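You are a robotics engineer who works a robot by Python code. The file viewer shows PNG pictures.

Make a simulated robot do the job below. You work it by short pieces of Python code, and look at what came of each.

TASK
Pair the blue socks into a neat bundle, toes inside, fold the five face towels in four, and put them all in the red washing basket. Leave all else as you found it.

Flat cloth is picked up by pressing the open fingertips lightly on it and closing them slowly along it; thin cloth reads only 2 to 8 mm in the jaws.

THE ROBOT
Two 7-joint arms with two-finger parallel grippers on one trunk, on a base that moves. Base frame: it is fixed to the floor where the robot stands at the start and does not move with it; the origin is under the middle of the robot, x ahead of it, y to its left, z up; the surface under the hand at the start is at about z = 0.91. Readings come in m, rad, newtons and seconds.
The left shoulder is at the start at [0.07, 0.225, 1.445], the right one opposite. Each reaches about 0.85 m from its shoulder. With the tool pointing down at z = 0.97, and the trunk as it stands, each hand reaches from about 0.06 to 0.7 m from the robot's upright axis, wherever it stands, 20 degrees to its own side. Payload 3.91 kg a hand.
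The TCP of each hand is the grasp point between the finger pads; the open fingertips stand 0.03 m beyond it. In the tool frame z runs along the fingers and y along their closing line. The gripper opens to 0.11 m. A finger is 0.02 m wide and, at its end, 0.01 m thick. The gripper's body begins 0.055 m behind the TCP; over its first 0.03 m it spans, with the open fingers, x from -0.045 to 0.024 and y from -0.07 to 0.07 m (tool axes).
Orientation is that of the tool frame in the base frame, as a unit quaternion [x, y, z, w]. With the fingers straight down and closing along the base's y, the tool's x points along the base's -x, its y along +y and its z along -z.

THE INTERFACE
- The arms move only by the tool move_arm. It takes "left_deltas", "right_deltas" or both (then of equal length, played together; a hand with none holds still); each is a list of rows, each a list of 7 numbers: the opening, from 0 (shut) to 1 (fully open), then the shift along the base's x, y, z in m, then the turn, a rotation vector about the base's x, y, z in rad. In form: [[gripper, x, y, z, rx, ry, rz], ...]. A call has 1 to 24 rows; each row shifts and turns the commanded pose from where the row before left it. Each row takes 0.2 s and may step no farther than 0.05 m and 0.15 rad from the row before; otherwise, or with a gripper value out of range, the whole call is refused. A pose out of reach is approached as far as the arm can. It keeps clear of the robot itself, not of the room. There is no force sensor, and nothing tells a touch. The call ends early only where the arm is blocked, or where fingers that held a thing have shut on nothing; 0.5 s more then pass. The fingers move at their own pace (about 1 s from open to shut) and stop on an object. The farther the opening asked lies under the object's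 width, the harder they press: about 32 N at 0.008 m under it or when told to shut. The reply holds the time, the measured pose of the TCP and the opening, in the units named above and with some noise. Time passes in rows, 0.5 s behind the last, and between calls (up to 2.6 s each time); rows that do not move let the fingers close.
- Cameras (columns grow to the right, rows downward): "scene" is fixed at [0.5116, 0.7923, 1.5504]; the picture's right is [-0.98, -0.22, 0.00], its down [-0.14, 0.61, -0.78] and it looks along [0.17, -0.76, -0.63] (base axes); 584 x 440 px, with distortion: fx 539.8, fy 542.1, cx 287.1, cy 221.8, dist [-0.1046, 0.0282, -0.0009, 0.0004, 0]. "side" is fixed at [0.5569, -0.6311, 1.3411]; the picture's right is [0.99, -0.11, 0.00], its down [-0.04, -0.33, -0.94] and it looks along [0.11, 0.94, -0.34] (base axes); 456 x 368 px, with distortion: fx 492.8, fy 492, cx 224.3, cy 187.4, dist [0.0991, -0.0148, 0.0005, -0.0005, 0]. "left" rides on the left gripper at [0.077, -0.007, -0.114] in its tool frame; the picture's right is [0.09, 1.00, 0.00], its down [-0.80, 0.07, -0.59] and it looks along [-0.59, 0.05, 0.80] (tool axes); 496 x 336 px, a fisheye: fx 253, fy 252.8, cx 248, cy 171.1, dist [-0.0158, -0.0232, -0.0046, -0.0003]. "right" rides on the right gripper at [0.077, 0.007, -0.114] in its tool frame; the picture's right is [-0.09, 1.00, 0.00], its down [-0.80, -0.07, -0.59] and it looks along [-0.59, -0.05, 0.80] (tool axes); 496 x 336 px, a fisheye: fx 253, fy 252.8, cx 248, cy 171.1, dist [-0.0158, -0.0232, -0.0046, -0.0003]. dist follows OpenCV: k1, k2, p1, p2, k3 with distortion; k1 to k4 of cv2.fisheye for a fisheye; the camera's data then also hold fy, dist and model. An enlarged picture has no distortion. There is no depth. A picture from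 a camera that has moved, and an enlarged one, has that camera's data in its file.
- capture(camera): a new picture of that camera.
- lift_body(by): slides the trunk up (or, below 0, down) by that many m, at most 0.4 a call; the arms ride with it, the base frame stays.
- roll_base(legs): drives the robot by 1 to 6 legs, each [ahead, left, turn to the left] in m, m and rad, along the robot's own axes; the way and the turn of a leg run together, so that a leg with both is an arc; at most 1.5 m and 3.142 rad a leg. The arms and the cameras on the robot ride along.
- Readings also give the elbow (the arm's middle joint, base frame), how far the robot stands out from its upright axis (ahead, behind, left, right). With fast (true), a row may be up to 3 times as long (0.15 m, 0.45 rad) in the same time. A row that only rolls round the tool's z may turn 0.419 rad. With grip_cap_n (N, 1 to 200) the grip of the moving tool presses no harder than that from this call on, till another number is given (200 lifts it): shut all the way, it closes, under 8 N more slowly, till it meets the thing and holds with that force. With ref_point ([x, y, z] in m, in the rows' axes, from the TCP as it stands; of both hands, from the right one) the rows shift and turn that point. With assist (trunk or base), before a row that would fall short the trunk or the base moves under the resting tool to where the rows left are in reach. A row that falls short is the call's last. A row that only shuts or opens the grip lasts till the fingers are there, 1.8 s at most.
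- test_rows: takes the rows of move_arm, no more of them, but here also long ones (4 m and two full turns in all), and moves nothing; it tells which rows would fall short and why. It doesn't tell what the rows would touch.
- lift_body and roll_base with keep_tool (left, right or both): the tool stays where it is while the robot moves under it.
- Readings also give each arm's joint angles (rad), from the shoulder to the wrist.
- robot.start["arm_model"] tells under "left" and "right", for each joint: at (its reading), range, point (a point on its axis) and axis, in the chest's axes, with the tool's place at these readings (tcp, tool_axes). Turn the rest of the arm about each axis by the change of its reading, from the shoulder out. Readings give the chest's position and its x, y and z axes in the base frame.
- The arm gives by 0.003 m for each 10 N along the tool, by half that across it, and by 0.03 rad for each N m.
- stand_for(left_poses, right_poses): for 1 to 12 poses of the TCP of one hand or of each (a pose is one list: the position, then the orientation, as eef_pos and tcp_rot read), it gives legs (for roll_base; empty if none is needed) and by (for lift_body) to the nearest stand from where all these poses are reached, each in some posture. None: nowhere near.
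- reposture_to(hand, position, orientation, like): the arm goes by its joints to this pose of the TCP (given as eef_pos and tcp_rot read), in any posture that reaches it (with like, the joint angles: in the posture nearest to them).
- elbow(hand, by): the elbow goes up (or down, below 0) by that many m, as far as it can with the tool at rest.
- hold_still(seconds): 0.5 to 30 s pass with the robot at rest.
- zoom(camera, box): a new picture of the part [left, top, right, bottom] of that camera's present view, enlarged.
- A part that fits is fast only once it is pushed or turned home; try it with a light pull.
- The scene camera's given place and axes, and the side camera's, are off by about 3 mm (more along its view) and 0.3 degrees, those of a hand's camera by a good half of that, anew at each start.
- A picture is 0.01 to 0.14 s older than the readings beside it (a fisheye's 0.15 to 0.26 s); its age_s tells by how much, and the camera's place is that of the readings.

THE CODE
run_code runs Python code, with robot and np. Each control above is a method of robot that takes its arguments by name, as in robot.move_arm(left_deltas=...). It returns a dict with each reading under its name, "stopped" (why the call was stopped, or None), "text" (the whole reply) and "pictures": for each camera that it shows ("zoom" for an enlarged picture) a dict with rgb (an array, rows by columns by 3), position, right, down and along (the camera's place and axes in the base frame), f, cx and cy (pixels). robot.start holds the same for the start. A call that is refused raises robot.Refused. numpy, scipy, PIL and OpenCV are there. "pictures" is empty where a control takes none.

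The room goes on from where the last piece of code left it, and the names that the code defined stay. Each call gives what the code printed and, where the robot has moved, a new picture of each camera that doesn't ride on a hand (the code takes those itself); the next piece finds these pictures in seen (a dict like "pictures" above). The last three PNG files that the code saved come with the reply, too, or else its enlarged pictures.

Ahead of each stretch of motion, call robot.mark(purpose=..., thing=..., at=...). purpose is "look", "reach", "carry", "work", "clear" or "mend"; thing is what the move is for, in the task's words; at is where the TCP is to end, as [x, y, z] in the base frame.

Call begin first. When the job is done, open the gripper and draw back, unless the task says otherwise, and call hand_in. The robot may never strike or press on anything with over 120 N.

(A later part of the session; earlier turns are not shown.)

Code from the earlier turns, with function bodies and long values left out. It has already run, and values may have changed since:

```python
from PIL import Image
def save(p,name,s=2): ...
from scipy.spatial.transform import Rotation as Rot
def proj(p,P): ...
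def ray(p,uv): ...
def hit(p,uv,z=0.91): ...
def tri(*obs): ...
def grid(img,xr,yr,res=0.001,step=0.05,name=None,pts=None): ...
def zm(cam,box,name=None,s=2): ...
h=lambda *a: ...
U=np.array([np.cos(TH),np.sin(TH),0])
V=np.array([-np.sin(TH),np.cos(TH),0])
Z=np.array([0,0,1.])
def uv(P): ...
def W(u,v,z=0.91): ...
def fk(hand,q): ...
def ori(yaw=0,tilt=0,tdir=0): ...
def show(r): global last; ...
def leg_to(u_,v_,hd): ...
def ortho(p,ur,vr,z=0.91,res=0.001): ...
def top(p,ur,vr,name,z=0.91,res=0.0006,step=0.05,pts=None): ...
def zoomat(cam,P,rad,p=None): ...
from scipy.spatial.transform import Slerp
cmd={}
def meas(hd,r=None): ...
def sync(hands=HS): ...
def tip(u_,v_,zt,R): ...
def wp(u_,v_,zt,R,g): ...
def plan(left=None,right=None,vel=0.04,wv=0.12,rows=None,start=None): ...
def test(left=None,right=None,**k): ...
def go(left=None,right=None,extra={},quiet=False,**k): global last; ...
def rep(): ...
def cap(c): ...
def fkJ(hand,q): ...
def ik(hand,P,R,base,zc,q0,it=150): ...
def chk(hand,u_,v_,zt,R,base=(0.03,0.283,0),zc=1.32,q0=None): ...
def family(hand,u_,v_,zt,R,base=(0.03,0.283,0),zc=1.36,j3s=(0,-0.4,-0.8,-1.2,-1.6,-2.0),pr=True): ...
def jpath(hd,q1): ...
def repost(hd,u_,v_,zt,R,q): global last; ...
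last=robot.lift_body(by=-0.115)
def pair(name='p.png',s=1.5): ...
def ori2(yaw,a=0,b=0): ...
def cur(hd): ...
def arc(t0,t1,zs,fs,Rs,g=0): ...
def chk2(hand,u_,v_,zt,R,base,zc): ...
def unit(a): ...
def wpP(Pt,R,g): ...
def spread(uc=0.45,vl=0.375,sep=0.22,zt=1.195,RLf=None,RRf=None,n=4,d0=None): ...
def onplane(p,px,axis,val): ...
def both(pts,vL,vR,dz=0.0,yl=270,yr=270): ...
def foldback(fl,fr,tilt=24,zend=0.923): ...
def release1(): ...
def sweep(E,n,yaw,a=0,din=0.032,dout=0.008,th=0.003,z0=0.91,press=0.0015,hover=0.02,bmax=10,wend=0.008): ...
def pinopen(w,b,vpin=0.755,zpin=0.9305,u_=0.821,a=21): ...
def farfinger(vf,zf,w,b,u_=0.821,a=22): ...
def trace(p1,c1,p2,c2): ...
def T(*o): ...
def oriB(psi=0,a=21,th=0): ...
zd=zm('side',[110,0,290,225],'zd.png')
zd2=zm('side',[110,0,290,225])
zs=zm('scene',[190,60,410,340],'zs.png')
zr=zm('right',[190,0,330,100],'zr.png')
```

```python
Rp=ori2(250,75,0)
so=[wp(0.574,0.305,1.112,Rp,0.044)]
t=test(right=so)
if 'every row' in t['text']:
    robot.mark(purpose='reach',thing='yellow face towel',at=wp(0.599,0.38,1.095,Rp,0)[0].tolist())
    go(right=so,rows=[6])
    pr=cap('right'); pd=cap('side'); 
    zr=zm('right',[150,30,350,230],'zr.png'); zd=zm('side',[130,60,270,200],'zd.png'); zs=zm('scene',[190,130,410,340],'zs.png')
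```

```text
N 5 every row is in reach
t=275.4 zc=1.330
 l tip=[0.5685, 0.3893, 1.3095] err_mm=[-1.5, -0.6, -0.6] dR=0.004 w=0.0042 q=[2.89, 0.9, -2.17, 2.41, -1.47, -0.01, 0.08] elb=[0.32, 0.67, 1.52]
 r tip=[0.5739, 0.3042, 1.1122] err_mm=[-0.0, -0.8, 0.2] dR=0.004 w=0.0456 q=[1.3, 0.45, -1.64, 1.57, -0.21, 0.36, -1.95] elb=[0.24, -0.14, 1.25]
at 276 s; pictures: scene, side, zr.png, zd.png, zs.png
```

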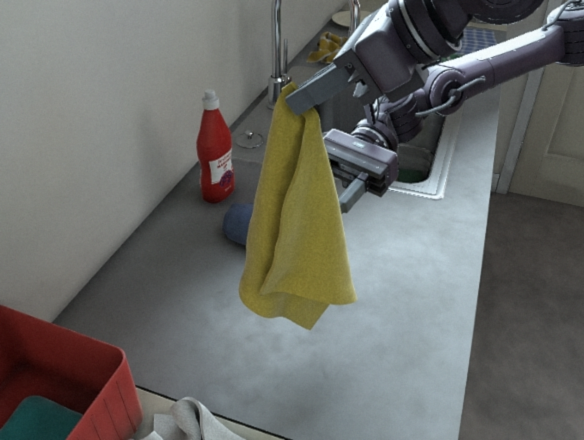

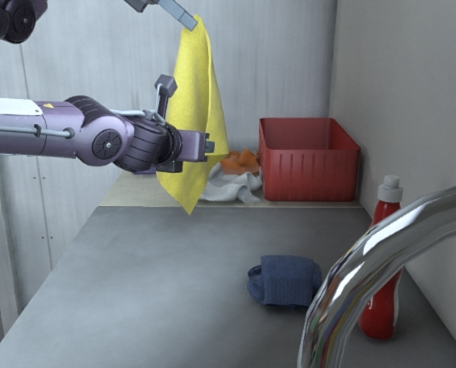

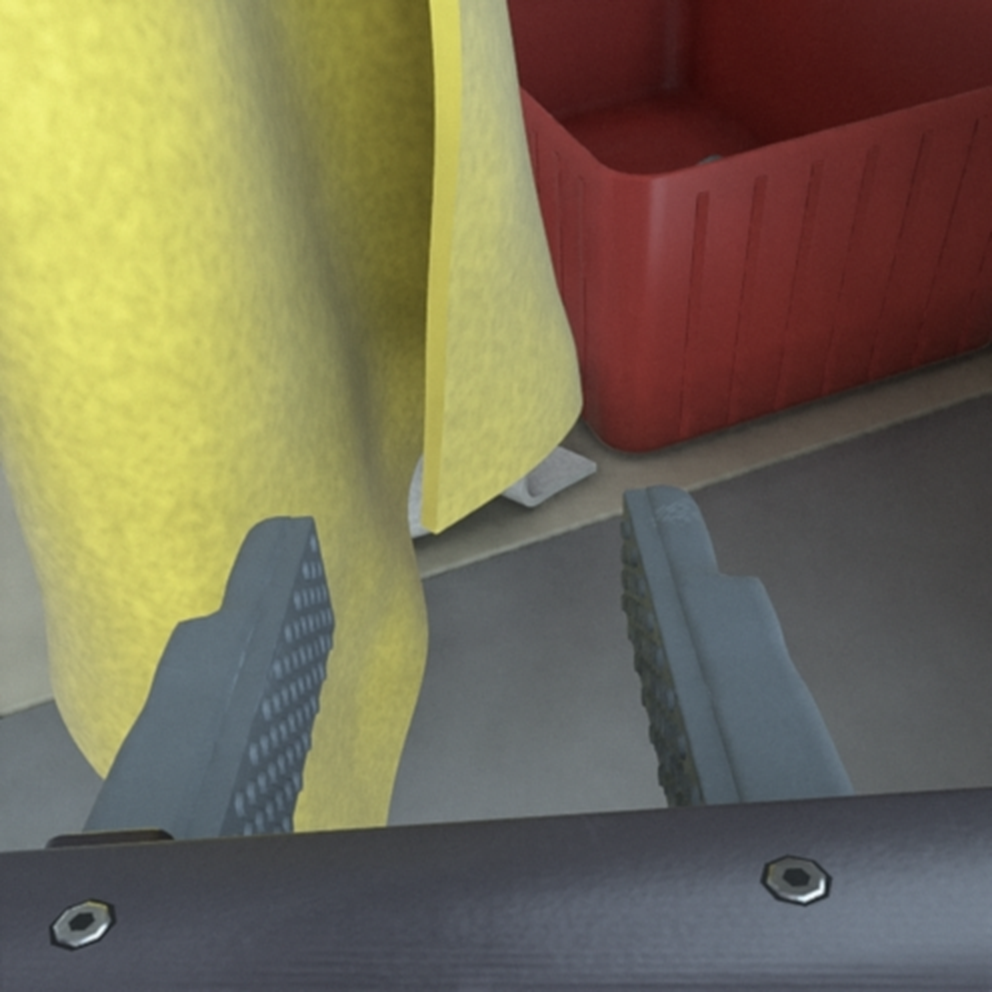

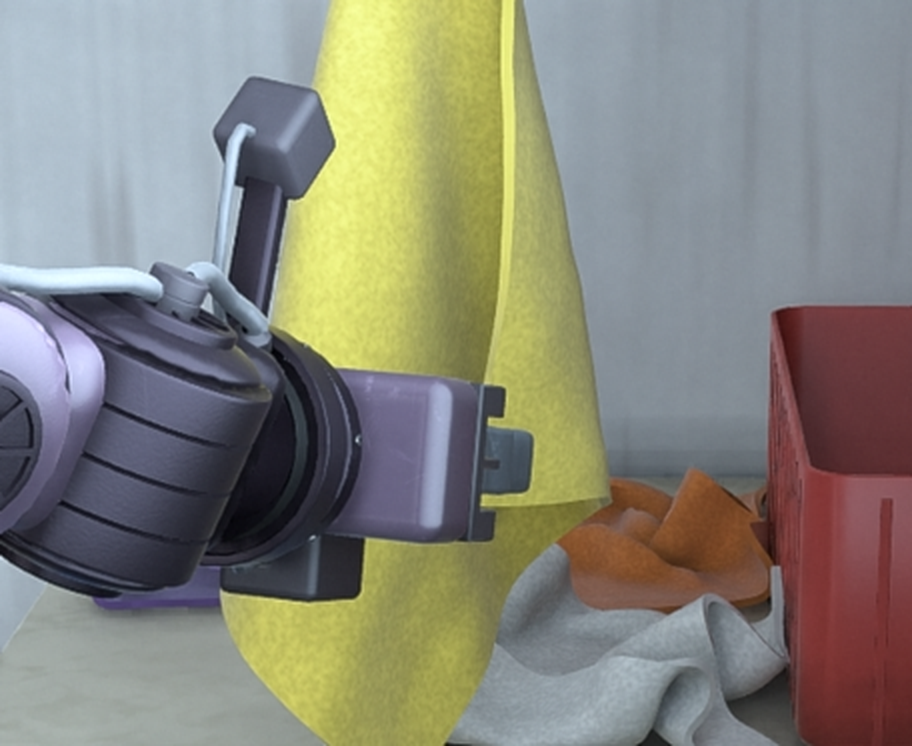

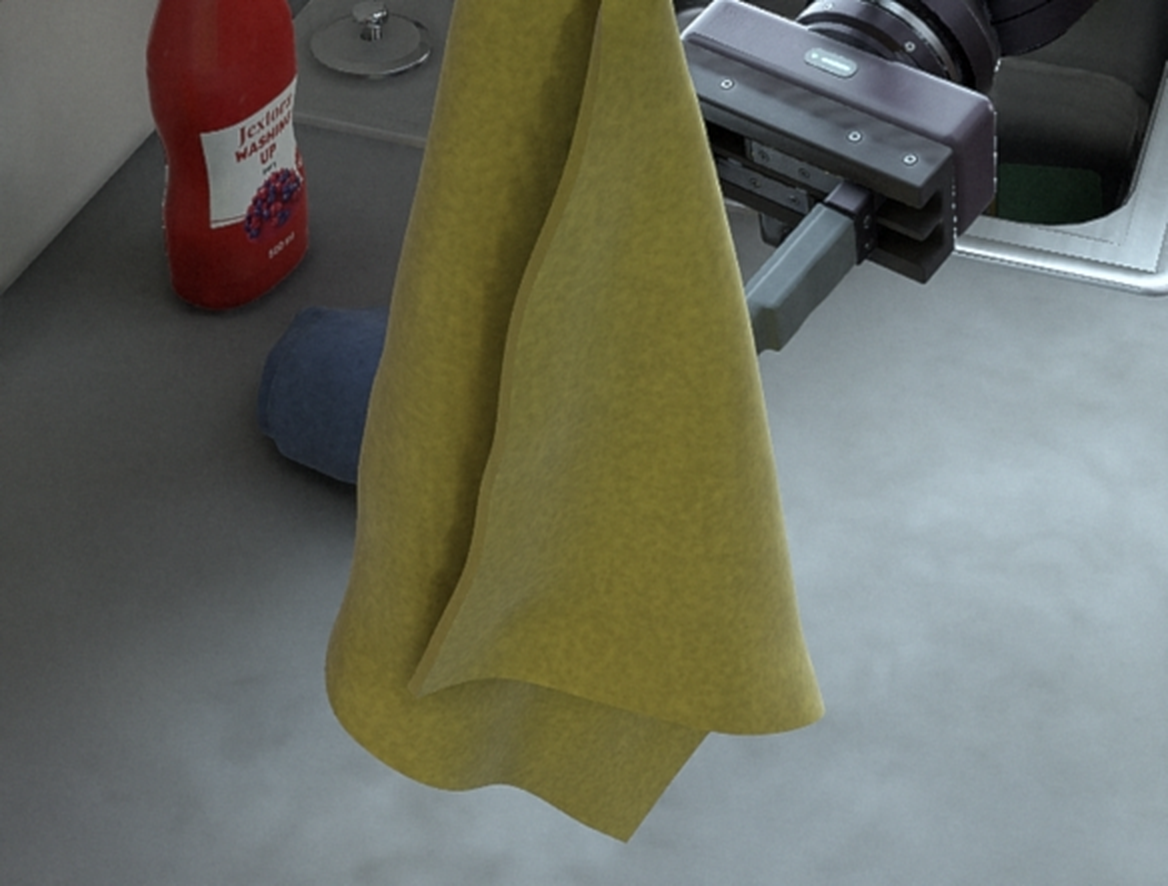

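```python
def onside(p,px,Pref):
    o=pd['position']; nn=unit(np.cross(W(*Pref)-o,U)); return onplane(p,px,nn,nn@o)
print(onside(zr,h(430,532),(0.5775,0.375,1.0757)), onside(zr,h(510,485),(0.5775,0.375,1.0757)), onside(zr,h(582,405),(0.63,0.399,1.071)))
ims=[cap('right')['rgb'][90:200,200:330] for i in range(4)]
Image.fromarray(np.concatenate(ims,1)).resize((130*4*3,330),Image.LANCZOS).save('sw.png')
```

```text
[0.576  0.3479 1.0834] [0.5973 0.3573 1.0807] [0.6259 0.3828 1.0756]
at 276 s; pictures: sw.png
```

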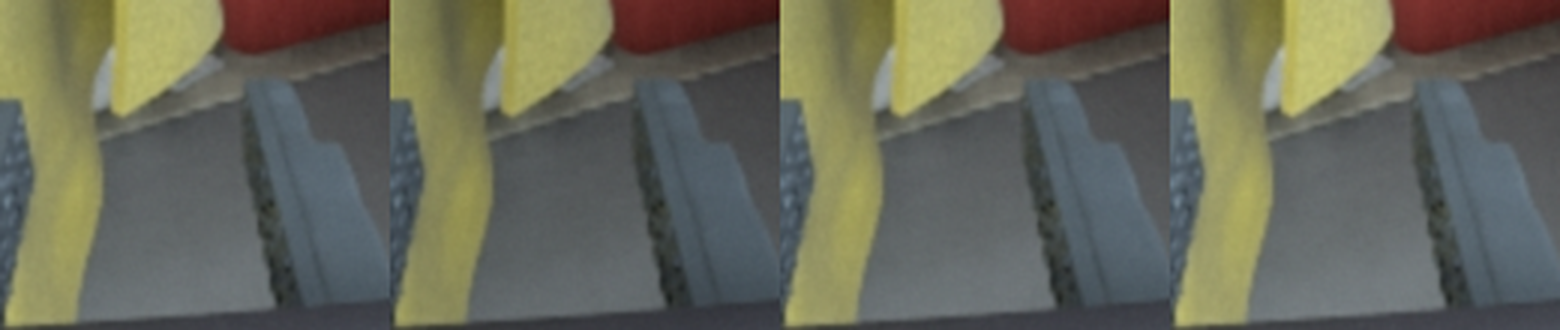

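```python
Rp=ori2(230,78,0)
ap=[wp(0.569,0.331,1.104,ori2(234,78,0),0.042),wp(0.5925,0.3615,1.096,Rp,0.040)]
t=test(right=ap)
if 'every row' in t['text']:
    go(right=ap,rows=[3,3])
    zr=zm('right',[170,70,330,230],'zr.png')
```

```text
N 4 every row is in reach
t=278.3 zc=1.330
 l tip=[0.5688, 0.3897, 1.3094] err_mm=[-1.2, -0.3, -0.7] dR=0.004 w=0.0042 q=[2.89, 0.89, -2.17, 2.4, -1.47, -0.01, 0.08] elb=[0.32, 0.67, 1.52]
 r tip=[0.593, 0.3614, 1.0954] err_mm=[0.5, -0.1, -0.4] dR=0.006 w=0.0393 q=[1.13, 0.32, -1.62, 1.65, 0.0, -0.17, -1.98] elb=[0.25, -0.1, 1.2]
at 278 s; pictures: scene, side, zr.png
```

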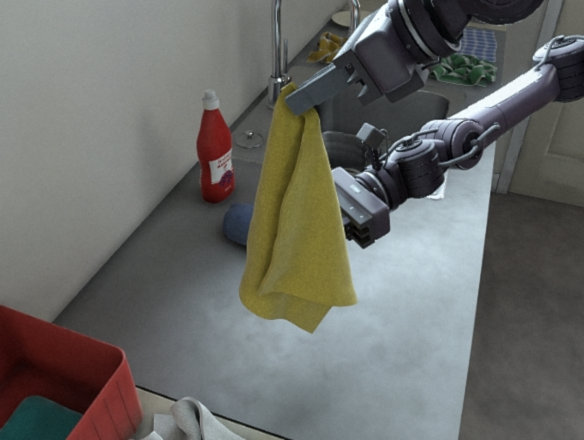

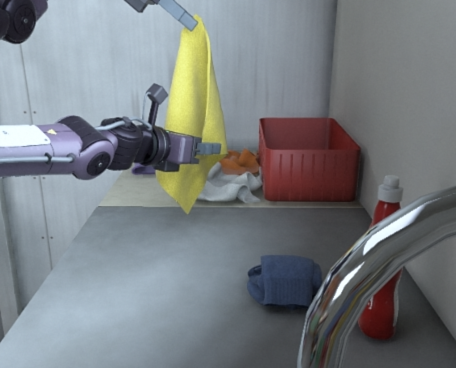

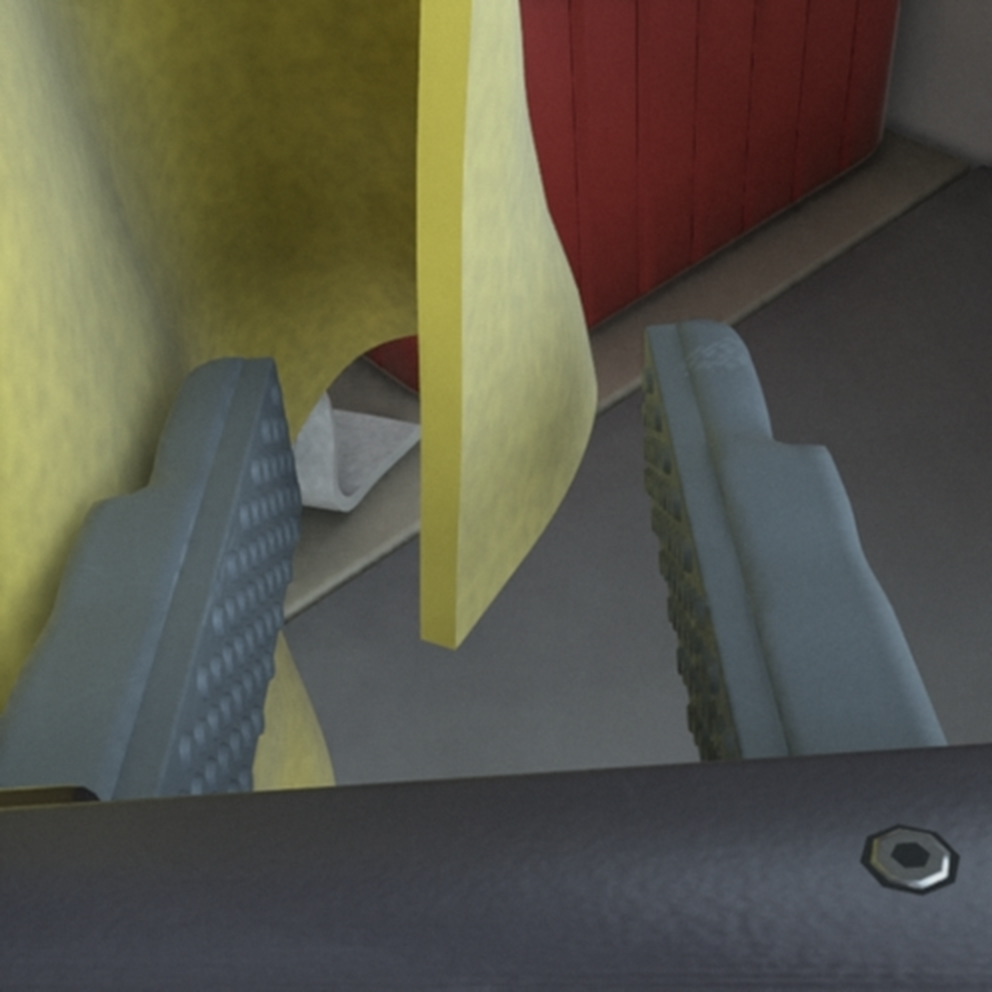

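```python
Cq=onside(zr,h(438,645),(0.5775,0.375,1.0757)); print(Cq, (W(*Cq)-W(*cur('right')))@cmd['right'][1])
def rollU(R,t): return Rot.from_rotvec(np.cross(U,Z)*np.radians(t)).as_matrix()@R
RL=ori2(90,55,0)
wl,wr=spread(uc=0.45,vl=0.375,sep=0.228,zt=1.2,RLf=RL,RRf=ori(270))
t=test(left=wl,right=wr)
l2=[wp(0.452,0.376,1.175,RL,0),wp(0.485,0.376,1.138,RL,0),wp(0.60,0.376,1.035,rollU(RL,6),0),wp(0.565,0.376,1.02,rollU(RL,10),0),wp(0.51,0.376,0.98,rollU(RL,14),0),wp(0.465,0.376,0.93,rollU(RL,16),0)]
r2=[wp(0.452,0.141,1.172,ori(270),0),wp(0.485,0.141,1.135,ori(270),0),wp(0.60,0.141,1.03,ori(270,8,0),0),wp(0.565,0.141,1.02,ori(270,12,0),0),wp(0.51,0.141,0.98,ori(270,20,0),0),wp(0.465,0.141,0.923,ori(270,24,0),0)]
t=test(left=wl+l2,right=wr+r2)
```

```text
[0.5741 0.3492 1.083 ] [-0.0171 -0.0061 -0.0181]
N 14 left hand would fall short: row 3, 4, 5, 6, 7, 8, 9, 10, 11, 12, 13, 14 (row 3: joint 4, 5 at its end (1 is at the shoulder); short by 0.012 m and 0.105 rad; another posture of the arm reaches the last pose; with assist the robot looks for a place from which the rows are in reach)
N 24 left hand would fall short: row 3, 4, 5, 6, 7, 8, 9, 10, 11, 12 (row 3: joint 1, 4 at its end (1 is at the shoulder); short by 0.014 m and 0.122 rad; another posture of the arm reaches the last pose; with assist the robot looks for a place from which the rows are in reach)
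at 280 s; pictures: scene, side
```

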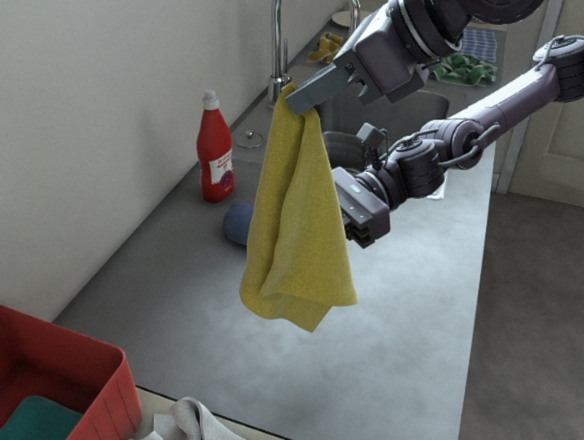

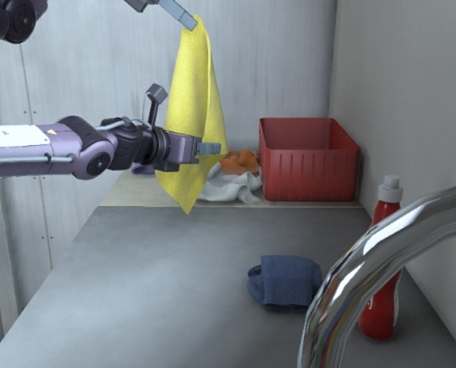

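```python
am=robot.start['arm_model']['left']
print([np.round(j['range'],2).tolist() for j in am['joints']] if 'joints' in am else am)
def qt(left=None,right=None,**k):
    import io,contextlib
    with contextlib.redirect_stdout(io.StringIO()): r=test(left=left,right=right,**k)
    return r['text']
for uc in (0.45,0.50):
  for yw in (90,110,130):
    for a_ in (10,30,50):
        wl,wr=spread(uc=uc,vl=0.375,sep=0.228,zt=1.2,RLf=ori2(yw,a_,0),RRf=ori(270))
        print(uc,yw,a_,qt(left=wl)[:120])
```

```text
{'at': [-0.6552, 2.14937, 0.31049, 1.9607, -1.0095, 0.2625, 2.3157], 'range': [[-1.15192, 2.96706], [-0.40143, 2.56563], [-2.56563, 2.56563], [0.03491, 2.51327], [-1.46608, 1.46608], [-2.00713, 2.00713], [-3.00197, 3.00197]], 'point': [[0.0648, 0.1526, 0.0007], [0.0648, 0.2226, 0.0008], [0.0946, 0.2979, 0.0401], [0.1825, 0.4703, 0.1241], [0.4001, 0.35, -0.0166], [0.4135, 0.3643, -0.089], [0.4136, 0.3643, -0.144]], 'axis': [[0.0, -1.0, -0.0016], [0.7951, 0.001, -0.6065], [-0.3316, -0.8366, -0.4361], [-0.2406, 0.522, -0.8183], [-0.6534, -0.7105, -0.2611], [-0.7357, 0.6773, -0.002], [-0.0026, 0.0002, 1.0]], 'slides': [False, False, False, False, False, False, False], 'tcp': [0.414, 0.3643, -0.279], 'tool_axes': [[-1.0, -0.0007, -0.0026], [-0.0007, 1.0, -0.0002], [0.0026, -0.0002, -1.0]], '_a': [array([ 0.    , -1.    , -0.0016]), array([ 0.7951,  0.001 , -0.6065]), array([-0.3316, -0.8366, -0.4361]), array([-0.2406,  0.522 , -0.8183]), array([-0.6534, -0.7105, -0.2611]), array([-0.7357,  0.6773, -0.002 ]), array([-0.0026,  0.0002,  1.    ])], '_p': array([[ 0.0648,  0.1526,  0.0007],
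       [ 0.0648,  0.2226,  0.0008],
       [ 0.0946,  0.2979,  0.0401],
       [ 0.1825,  0.4703,  0.1241],
       [ 0.4001,  0.35  , -0.0166],
       [ 0.4135,  0.3643, -0.089 ],
       [ 0.4136,  0.3643, -0.144 ]]), '_t': array([ 0.414 ,  0.3643, -0.279 ]), '_R': array([[-1.    , -0.0007,  0.0026],
       [-0.0007,  1.    , -0.0002],
       [-0.0026, -0.0002, -1.    ]]), '_K': [array([[ 0.    ,  0.0016, -1.    ],
       [-0.0016,  0.    , -0.    ],
       [ 1.    ,  0.    ,  0.    ]]), array([[ 0.    ,  0.6065,  0.001 ],
       [-0.6065,  0.    , -0.7951],
       [-0.001 ,  0.7951,  0.    ]]), array([[ 0.    ,  0.4361, -0.8366],
       [-0.4361,  0.    ,  0.3316],
       [ 0.8366, -0.3316,  0.    ]]), array([[ 0.    ,  0.8183,  0.522 ],
       [-0.8183,  0.    ,  0.2406],
       [-0.522 , -0.2406,  0.    ]]), array([[ 0.    ,  0.2611, -0.7105],
       [-0.2611,  0.    ,  0.6534],
       [ 0.7105, -0.6534,  0.    ]]), array([[ 0.    ,  0.002 ,  0.6773],
       [-0.002 ,  0.    ,  0.7357],
       [-0.6773, -0.7357,  0.    ]]), array([[ 0.    , -1.    ,  0.0002],
       [ 1.    ,  0.    ,  0.0026],
       [-0.0002, -0.0026,  0.    ]])]}
0.45 90 10 every row is in reach
0.45 90 30 every row is in reach
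0.45 90 50 left hand would fall short: row 3, 4, 5, 6, 7, 8, 9, 10, 11, 12, 13, 14 (row 3: joint 4, 5 at its end (1 is at the shoul
0.45 110 10 every row is in reach
0.45 110 30 left hand would fall short: row 4, 5, 6, 7 (row 4: joint 4, 5 at its end (1 is at the shoulder); short by 0.01 m and 0.0
0.45 110 50 left hand would fall short: row 2, 3, 4, 5, 6, 7, 8, 9, 10, 11 (row 2: joint 4, 5 at its end (1 is at the shoulder); sho
0.45 130 10 every row is in reach
0.45 130 30 left hand would fall short: row 3, 4, 5, 6, 7, 8 (row 3: joint 4, 5 at its end (1 is at the shoulder); short by 0.011 m 
0.45 130 50 left hand would fall short: row 2, 3, 4, 5, 6, 7, 8 (row 2: joint 4, 5 at its end (1 is at the shoulder); short by 0.014
0.5 90 10 every row is in reach
0.5 90 30 every row is in reach
0.5 90 50 left hand would fall short: row 5 (row 5: joint 4, 5 at its end (1 is at the shoulder); short by 0.006 m and 0.052 rad; 
0.5 110 10 every row is in reach
0.5 110 30 every row is in reach
0.5 110 50 left hand would fall short: row 3, 4, 5, 6, 7, 8 (row 3: joint 4, 5 at its end (1 is at the shoulder); short by 0.007 m 
0.5 130 10 every row is in reach
0.5 130 30 every row is in reach
0.5 130 50 left hand would fall short: row 2, 3, 4, 5, 6, 7, 8 (row 2: joint 4, 5 at its end (1 is at the shoulder); short by 0.003
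at 280 s; pictures: scene, side
```

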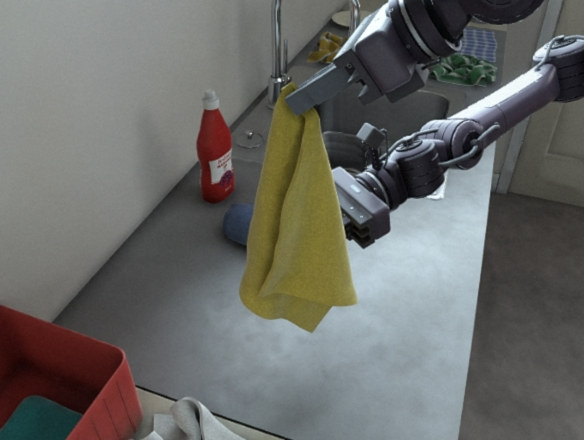

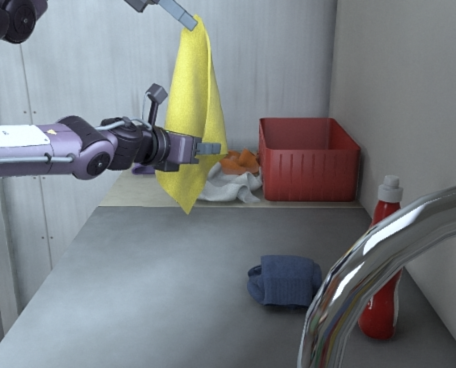

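```python
def spread2(uc=0.45,vl=0.375,sep=0.228,zt=1.2,yawf=90,af=55,dzr=-0.005,n=5,yaw0=180,a0=50,lag=2.0):
    A0=W(*cur('left')); B0=W(*cur('right')); A1=W(uc,vl,zt); d0_=B0-A0; d1=-V*sep+Z*dzr
    l0=np.linalg.norm(d0_); ax=np.cross(d0_/l0,unit(d1)); ang=np.arctan2(np.linalg.norm(ax),d0_@unit(d1)/l0); ax=unit(ax)
    sr=Slerp([0,1],Rot.from_matrix([cmd['right'][1],ori(270)]))
    wl=[];wr=[]
    for f in np.linspace(0,1,n+1)[1:]:
        dA=A1-A0; A=A0+(dA@U)*U*f**lag+(dA@V)*V*f+dA[2]*Z*f
        d=Rot.from_rotvec(ax*ang*f).apply(d0_/l0)*(l0+(sep-l0)*f-0.01*np.sin(np.pi*f))
        g=min(1,f*1.25)
        wl.append(wpP(A,ori2(yaw0+(yawf-yaw0)*g,a0+(af-a0)*f-12*np.sin(np.pi*f),0),0)); wr.append(wpP(A+d,sr(f).as_matrix(),0))
    return wl,wr
for uc in (0.45,0.47):
  for af in (45,55,62):
    wl,wr=spread2(uc=uc,af=af); RL=ori2(90,af,0); d=uc-0.45
    l2=[wp(0.452+d,0.376,1.175,RL,0),wp(0.485+d,0.376,1.138,RL,0),wp(0.60+d,0.376,1.035,rollU(RL,6),0),wp(0.565+d,0.376,1.02,rollU(RL,10),0),wp(0.51+d,0.376,0.98,rollU(RL,14),0),wp(0.465+d,0.376,0.93,rollU(RL,16),0)]
    r2=[wp(0.452+d,0.141,1.172,ori(270),0),wp(0.485+d,0.141,1.135,ori(270),0),wp(0.60+d,0.141,1.03,ori(270,8+d*200,0),0),wp(0.565+d,0.141,1.02,ori(270,12,0),0),wp(0.51+d,0.141,0.98,ori(270,20,0),0),wp(0.465+d,0.141,0.923,ori(270,24,0),0)]
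    print(uc,af,qt(left=wl,right=wr)[:150],'|',qt(left=wl+l2,right=wr+r2)[:150])
```

```text
0.45 45 every row is in reach | every row is in reach
0.45 55 every row is in reach | every row is in reach
0.45 62 every row is in reach | every row is in reach
0.47 45 every row is in reach | every row is in reach
0.47 55 every row is in reach | every row is in reach
0.47 62 every row is in reach | every row is in reach
at 280 s; pictures: scene, side
```

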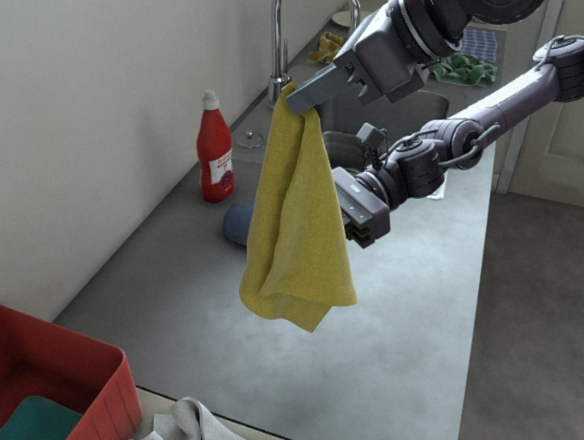

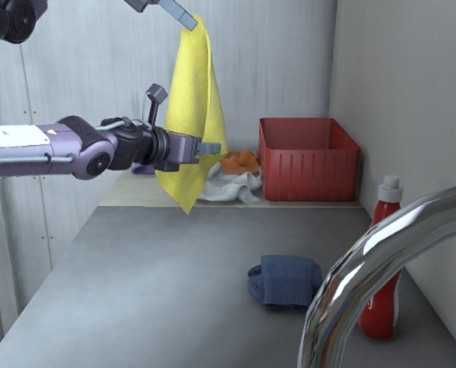

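```python
c=cur('right')
go(right=[wp(c[0]+0.001,c[1]+0.003,c[2]-0.001,Rp,0),wp(c[0]+0.001,c[1]+0.003,c[2]-0.0005,Rp,0)],rows=[3,2])
assert 0.0025<last['right_gripper_width']<0.008
af=58; RL=ori2(90,af,0)
wl,wr=spread2(uc=0.46,af=af)
t=test(left=wl,right=wr)
if 'every row' in t['text']:
    robot.mark(purpose='work',thing='yellow face towel',at=wl[-1][0].tolist())
    go(left=wl,right=wr)
    pl,pr=pair('p.png')
```

```text
t=281.8 zc=1.330
 l tip=[0.5686, 0.3894, 1.3095] err_mm=[-1.4, -0.5, -0.6] dR=0.004 w=0.0042 q=[2.89, 0.89, -2.17, 2.4, -1.47, -0.01, 0.08] elb=[0.32, 0.67, 1.52]
 r tip=[0.594, 0.364, 1.0949] err_mm=[0.5, -0.6, -0.5] dR=0.003 w=0.0030 q=[1.12, 0.31, -1.62, 1.64, 0.01, -0.16, -1.99] elb=[0.25, -0.1, 1.2]
N 16 every row is in reach
t=285.6 zc=1.330
 l tip=[0.4566, 0.374, 1.2004] err_mm=[-3.4, -0.9, 0.3] dR=0.005 w=0.0042 q=[2.47, 2.0, -2.09, 2.35, -1.18, 0.62, -2.05] elb=[0.22, 0.77, 1.24]
 r tip=[0.4592, 0.147, 1.1965] err_mm=[-0.7, -0.1, 1.5] dR=0.003 w=0.0027 q=[2.3, 0.18, -1.94, 1.67, -1.28, 0.7, -2.04] elb=[0.23, -0.05, 1.52]
at 286 s; pictures: scene, side, p.png
```

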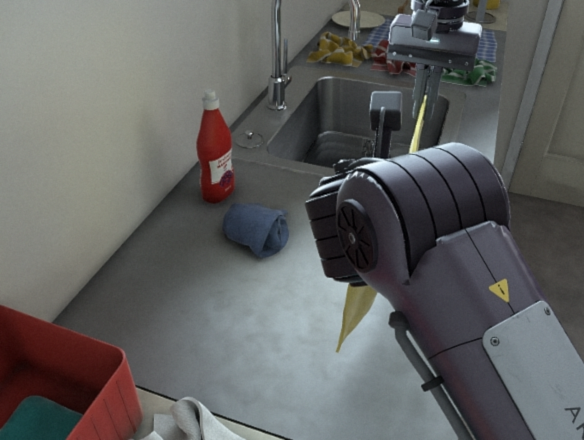

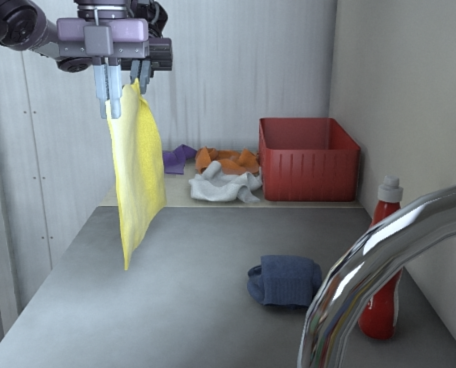

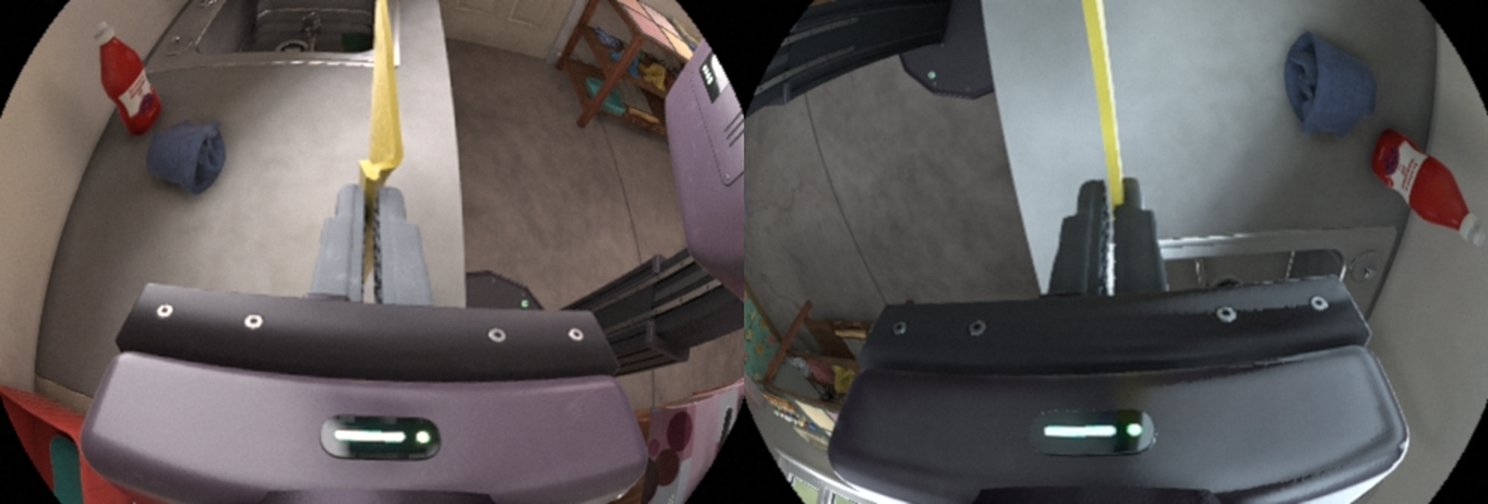

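```python
zs=zm('scene',[290,200,450,380],'zs.png'); zd=zm('side',[50,50,230,290],'zd.png'); zl=zm('left',[190,0,310,160],'zl.png')
```

```text
at 290 s; pictures: zs.png, zd.png, zl.png
```

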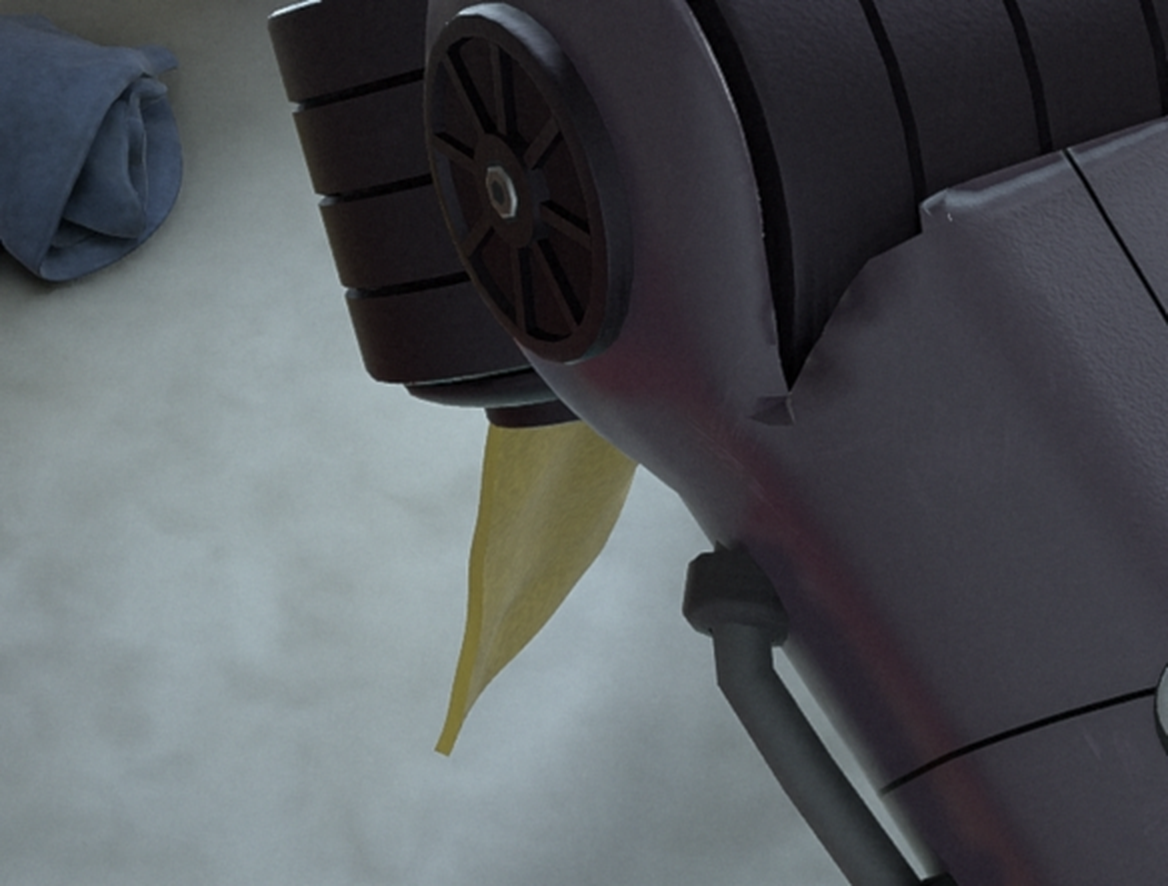

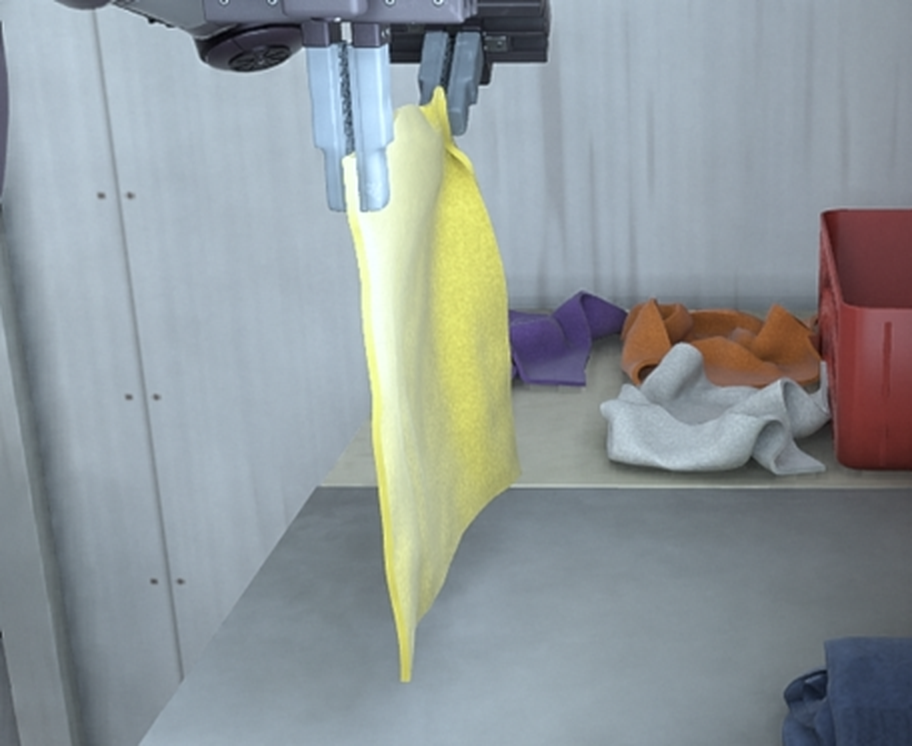

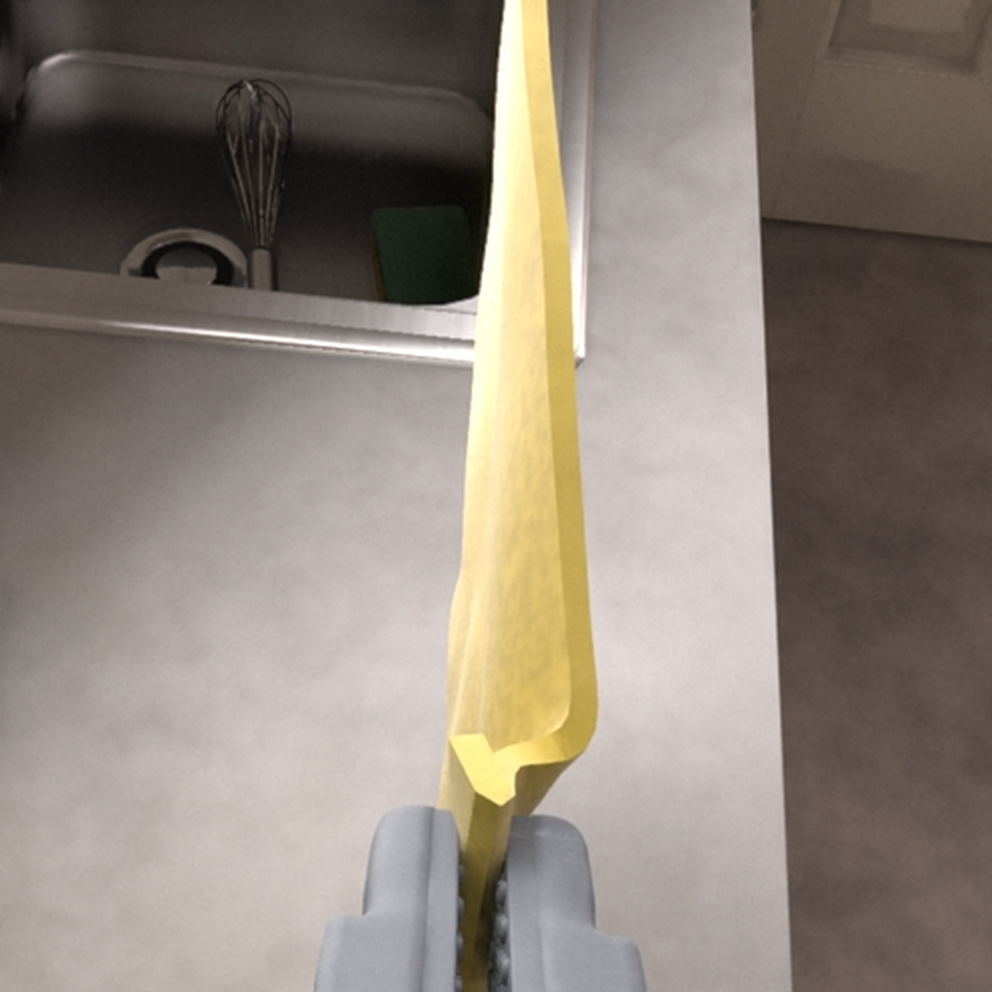

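```python
T((zs,h(442,752)),(zd,h(520,478)))
print(onplane(zd,h(406,682),V,0.13), onplane(zd,h(349,158),V,0.13), onplane(zd,h(440,88),V,0.372))
```

```text
[0.4934 0.4017 0.9609] [0.4 0.4]
[0.4692 0.13   0.9571] [0.4613 0.13   1.2226] [0.4599 0.372  1.2228]
at 290 s; pictures: none, as the robot has not moved
```

```python
l2=[wp(0.472,0.382,1.160,RL,0),wp(0.512,0.387,1.122,RL,0),wp(0.618,0.387,1.032,rollU(RL,6),0)]
r2=[wp(0.472,0.146,1.157,ori(270),0),wp(0.512,0.145,1.119,ori(270),0),wp(0.618,0.145,1.029,ori(270,12,0),0)]
t=test(left=l2,right=r2,rows=[3,3,5])
if 'every row' in t['text']:
    go(left=l2,right=r2,rows=[3,3,5])
    pl,pr=pair('p.png'); zd=zm('side',[90,130,290,300],'zd.png')
```

```text
N 11 every row is in reach
t=294.1 zc=1.329
 l tip=[0.6167, 0.3837, 1.0314] err_mm=[-0.8, -3.1, -0.8] dR=0.018 w=0.0042 q=[1.71, 1.42, -2.16, 1.71, -0.35, 0.71, -2.31] elb=[0.34, 0.74, 1.33]
 r tip=[0.6184, 0.1487, 1.0275] err_mm=[0.7, 3.4, -1.4] dR=0.016 w=0.0027 q=[1.91, -0.1, -2.21, 1.18, -0.92, 0.39, -2.12] elb=[0.31, 0.01, 1.42]
at 295 s; pictures: scene, side, p.png, zd.png
```

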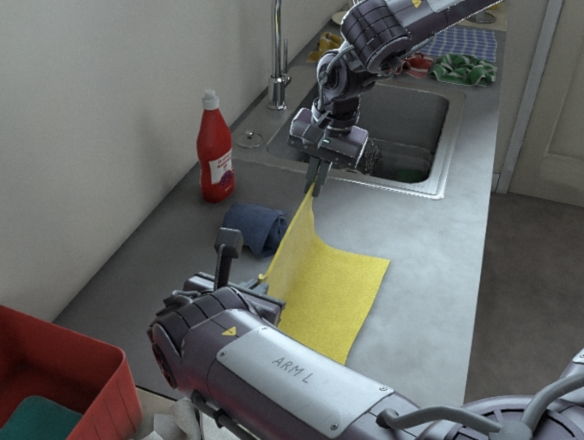

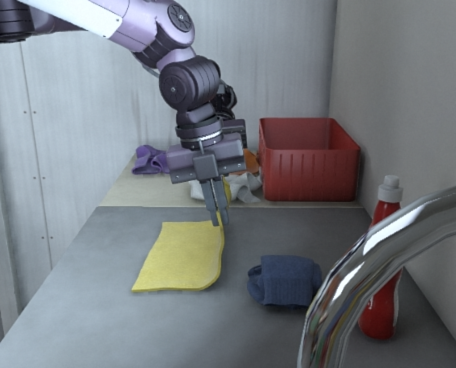

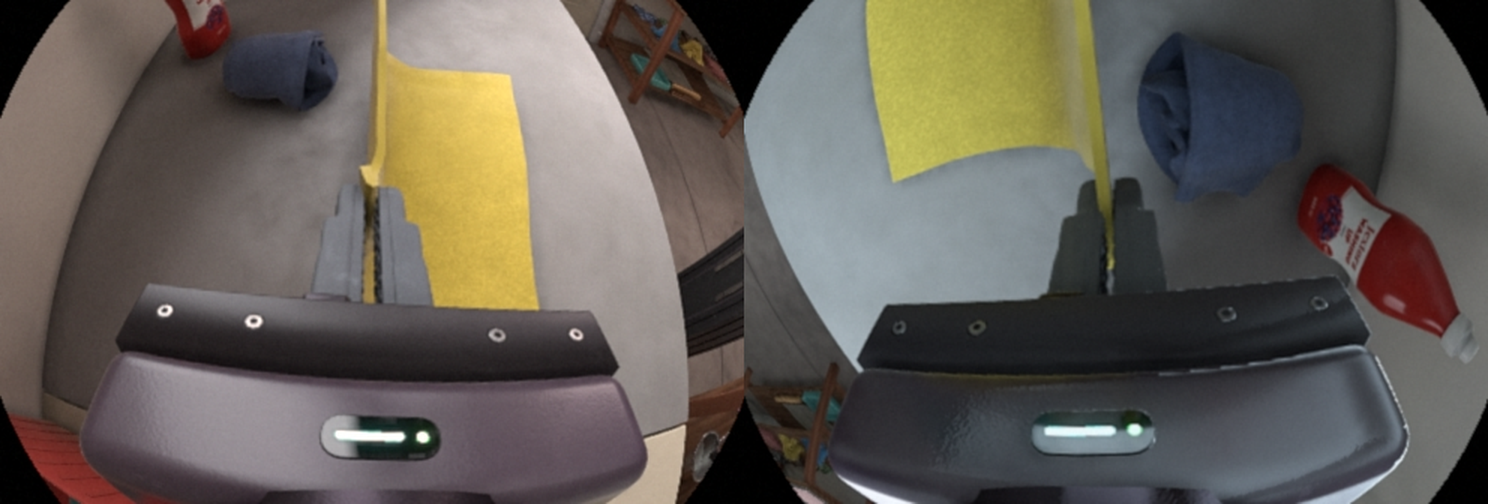

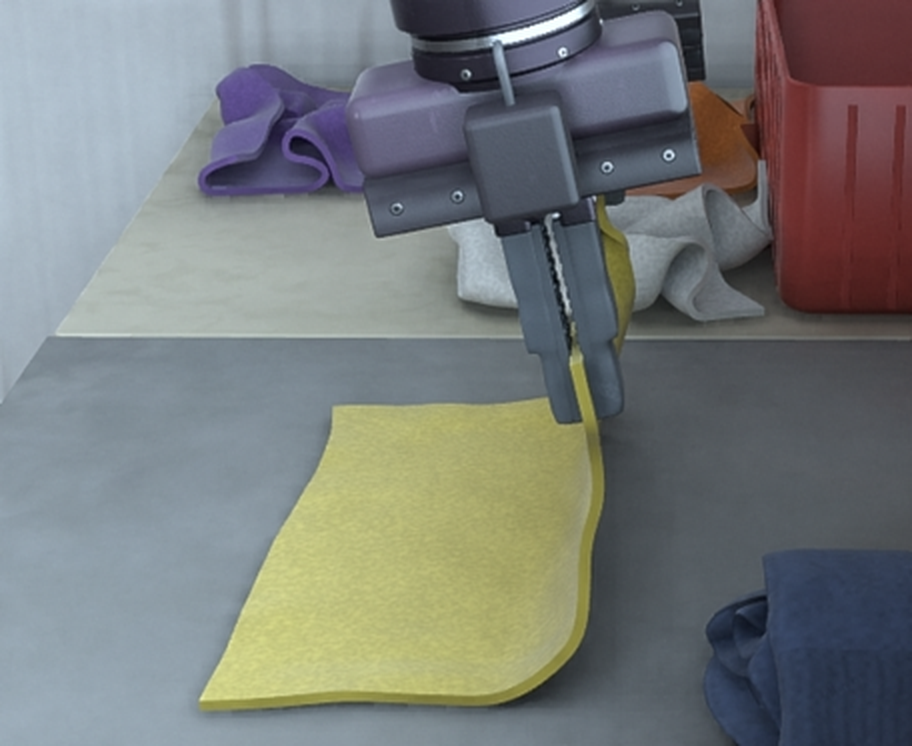

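```python
print('-v corner',uv(hit(zd,h(200,701),0.913)),uv(hit(pr,np.array([(893-744)/1.5,181/1.5]),0.913)),uv(hit(pl,np.array([511/1.5,74/1.5]),0.913)))
print('+v corner',uv(hit(zd,h(333,407),0.913)), 'mid',uv(hit(zd,h(283,523),0.913)))
print('side edges',uv(hit(zd,h(480,697),0.913)),uv(hit(zd,h(540,400),0.913)))
```

```text
-v corner [0.4736 0.143  0.913 ] [0.469 0.141 0.913] [0.474 0.139 0.913]
+v corner [0.4889 0.4141 0.913 ] mid [0.4829 0.2889 0.913 ]
side edges [0.5776 0.1466 0.913 ] [0.59   0.4235 0.913 ]
at 295 s; pictures: none, as the robot has not moved
```

```python
def foldback2(fl,fr,RL,zl_=0.930,zr_=0.923,tl=16,tr=24):
    cl=cur('left');cr=cur('right'); wl=[];wr=[]
    for f,g,k in ((0.25,0.90,0.55),(0.66,0.49,0.85),(1.0,0.0,1.0)):
        q=cl[:2]+f*(np.array(fl)-cl[:2]); wl.append(wp(q[0],q[1],zl_+g*(cl[2]-zl_),rollU(RL,tl*k),0))
        q=cr[:2]+f*(np.array(fr)-cr[:2]); wr.append(wp(q[0],q[1]+0.005*(1-f),zr_+g*(cr[2]-zr_),ori(270,tr*k,0),0))
    return wl,wr
wl,wr=foldback2((0.506,0.394),(0.491,0.159),RL)
t=test(left=wl,right=wr,rows=[2,3,4])
if 'every row' in t['text']:
    go(left=wl,right=wr,rows=[2,3,4])
    pl,pr=pair('p.png'); zd=zm('side',[90,170,250,310],'zd.png')
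```

```text
N 9 every row is in reach
t=296.7 zc=1.331
 l tip=[0.5045, 0.3912, 0.9322] err_mm=[-1.2, -2.7, 2.1] dR=0.013 w=0.0042 q=[1.44, 1.52, -2.34, 1.91, 0.04, 0.48, -2.61] elb=[0.31, 0.76, 1.31]
 r tip=[0.4916, 0.1598, 0.9234] err_mm=[0.7, 0.6, 0.5] dR=0.007 w=0.0027 q=[1.76, 0.12, -2.23, 1.8, -0.78, -0.35, -1.88] elb=[0.3, -0.06, 1.38]
at 297 s; pictures: scene, side, p.png, zd.png
```

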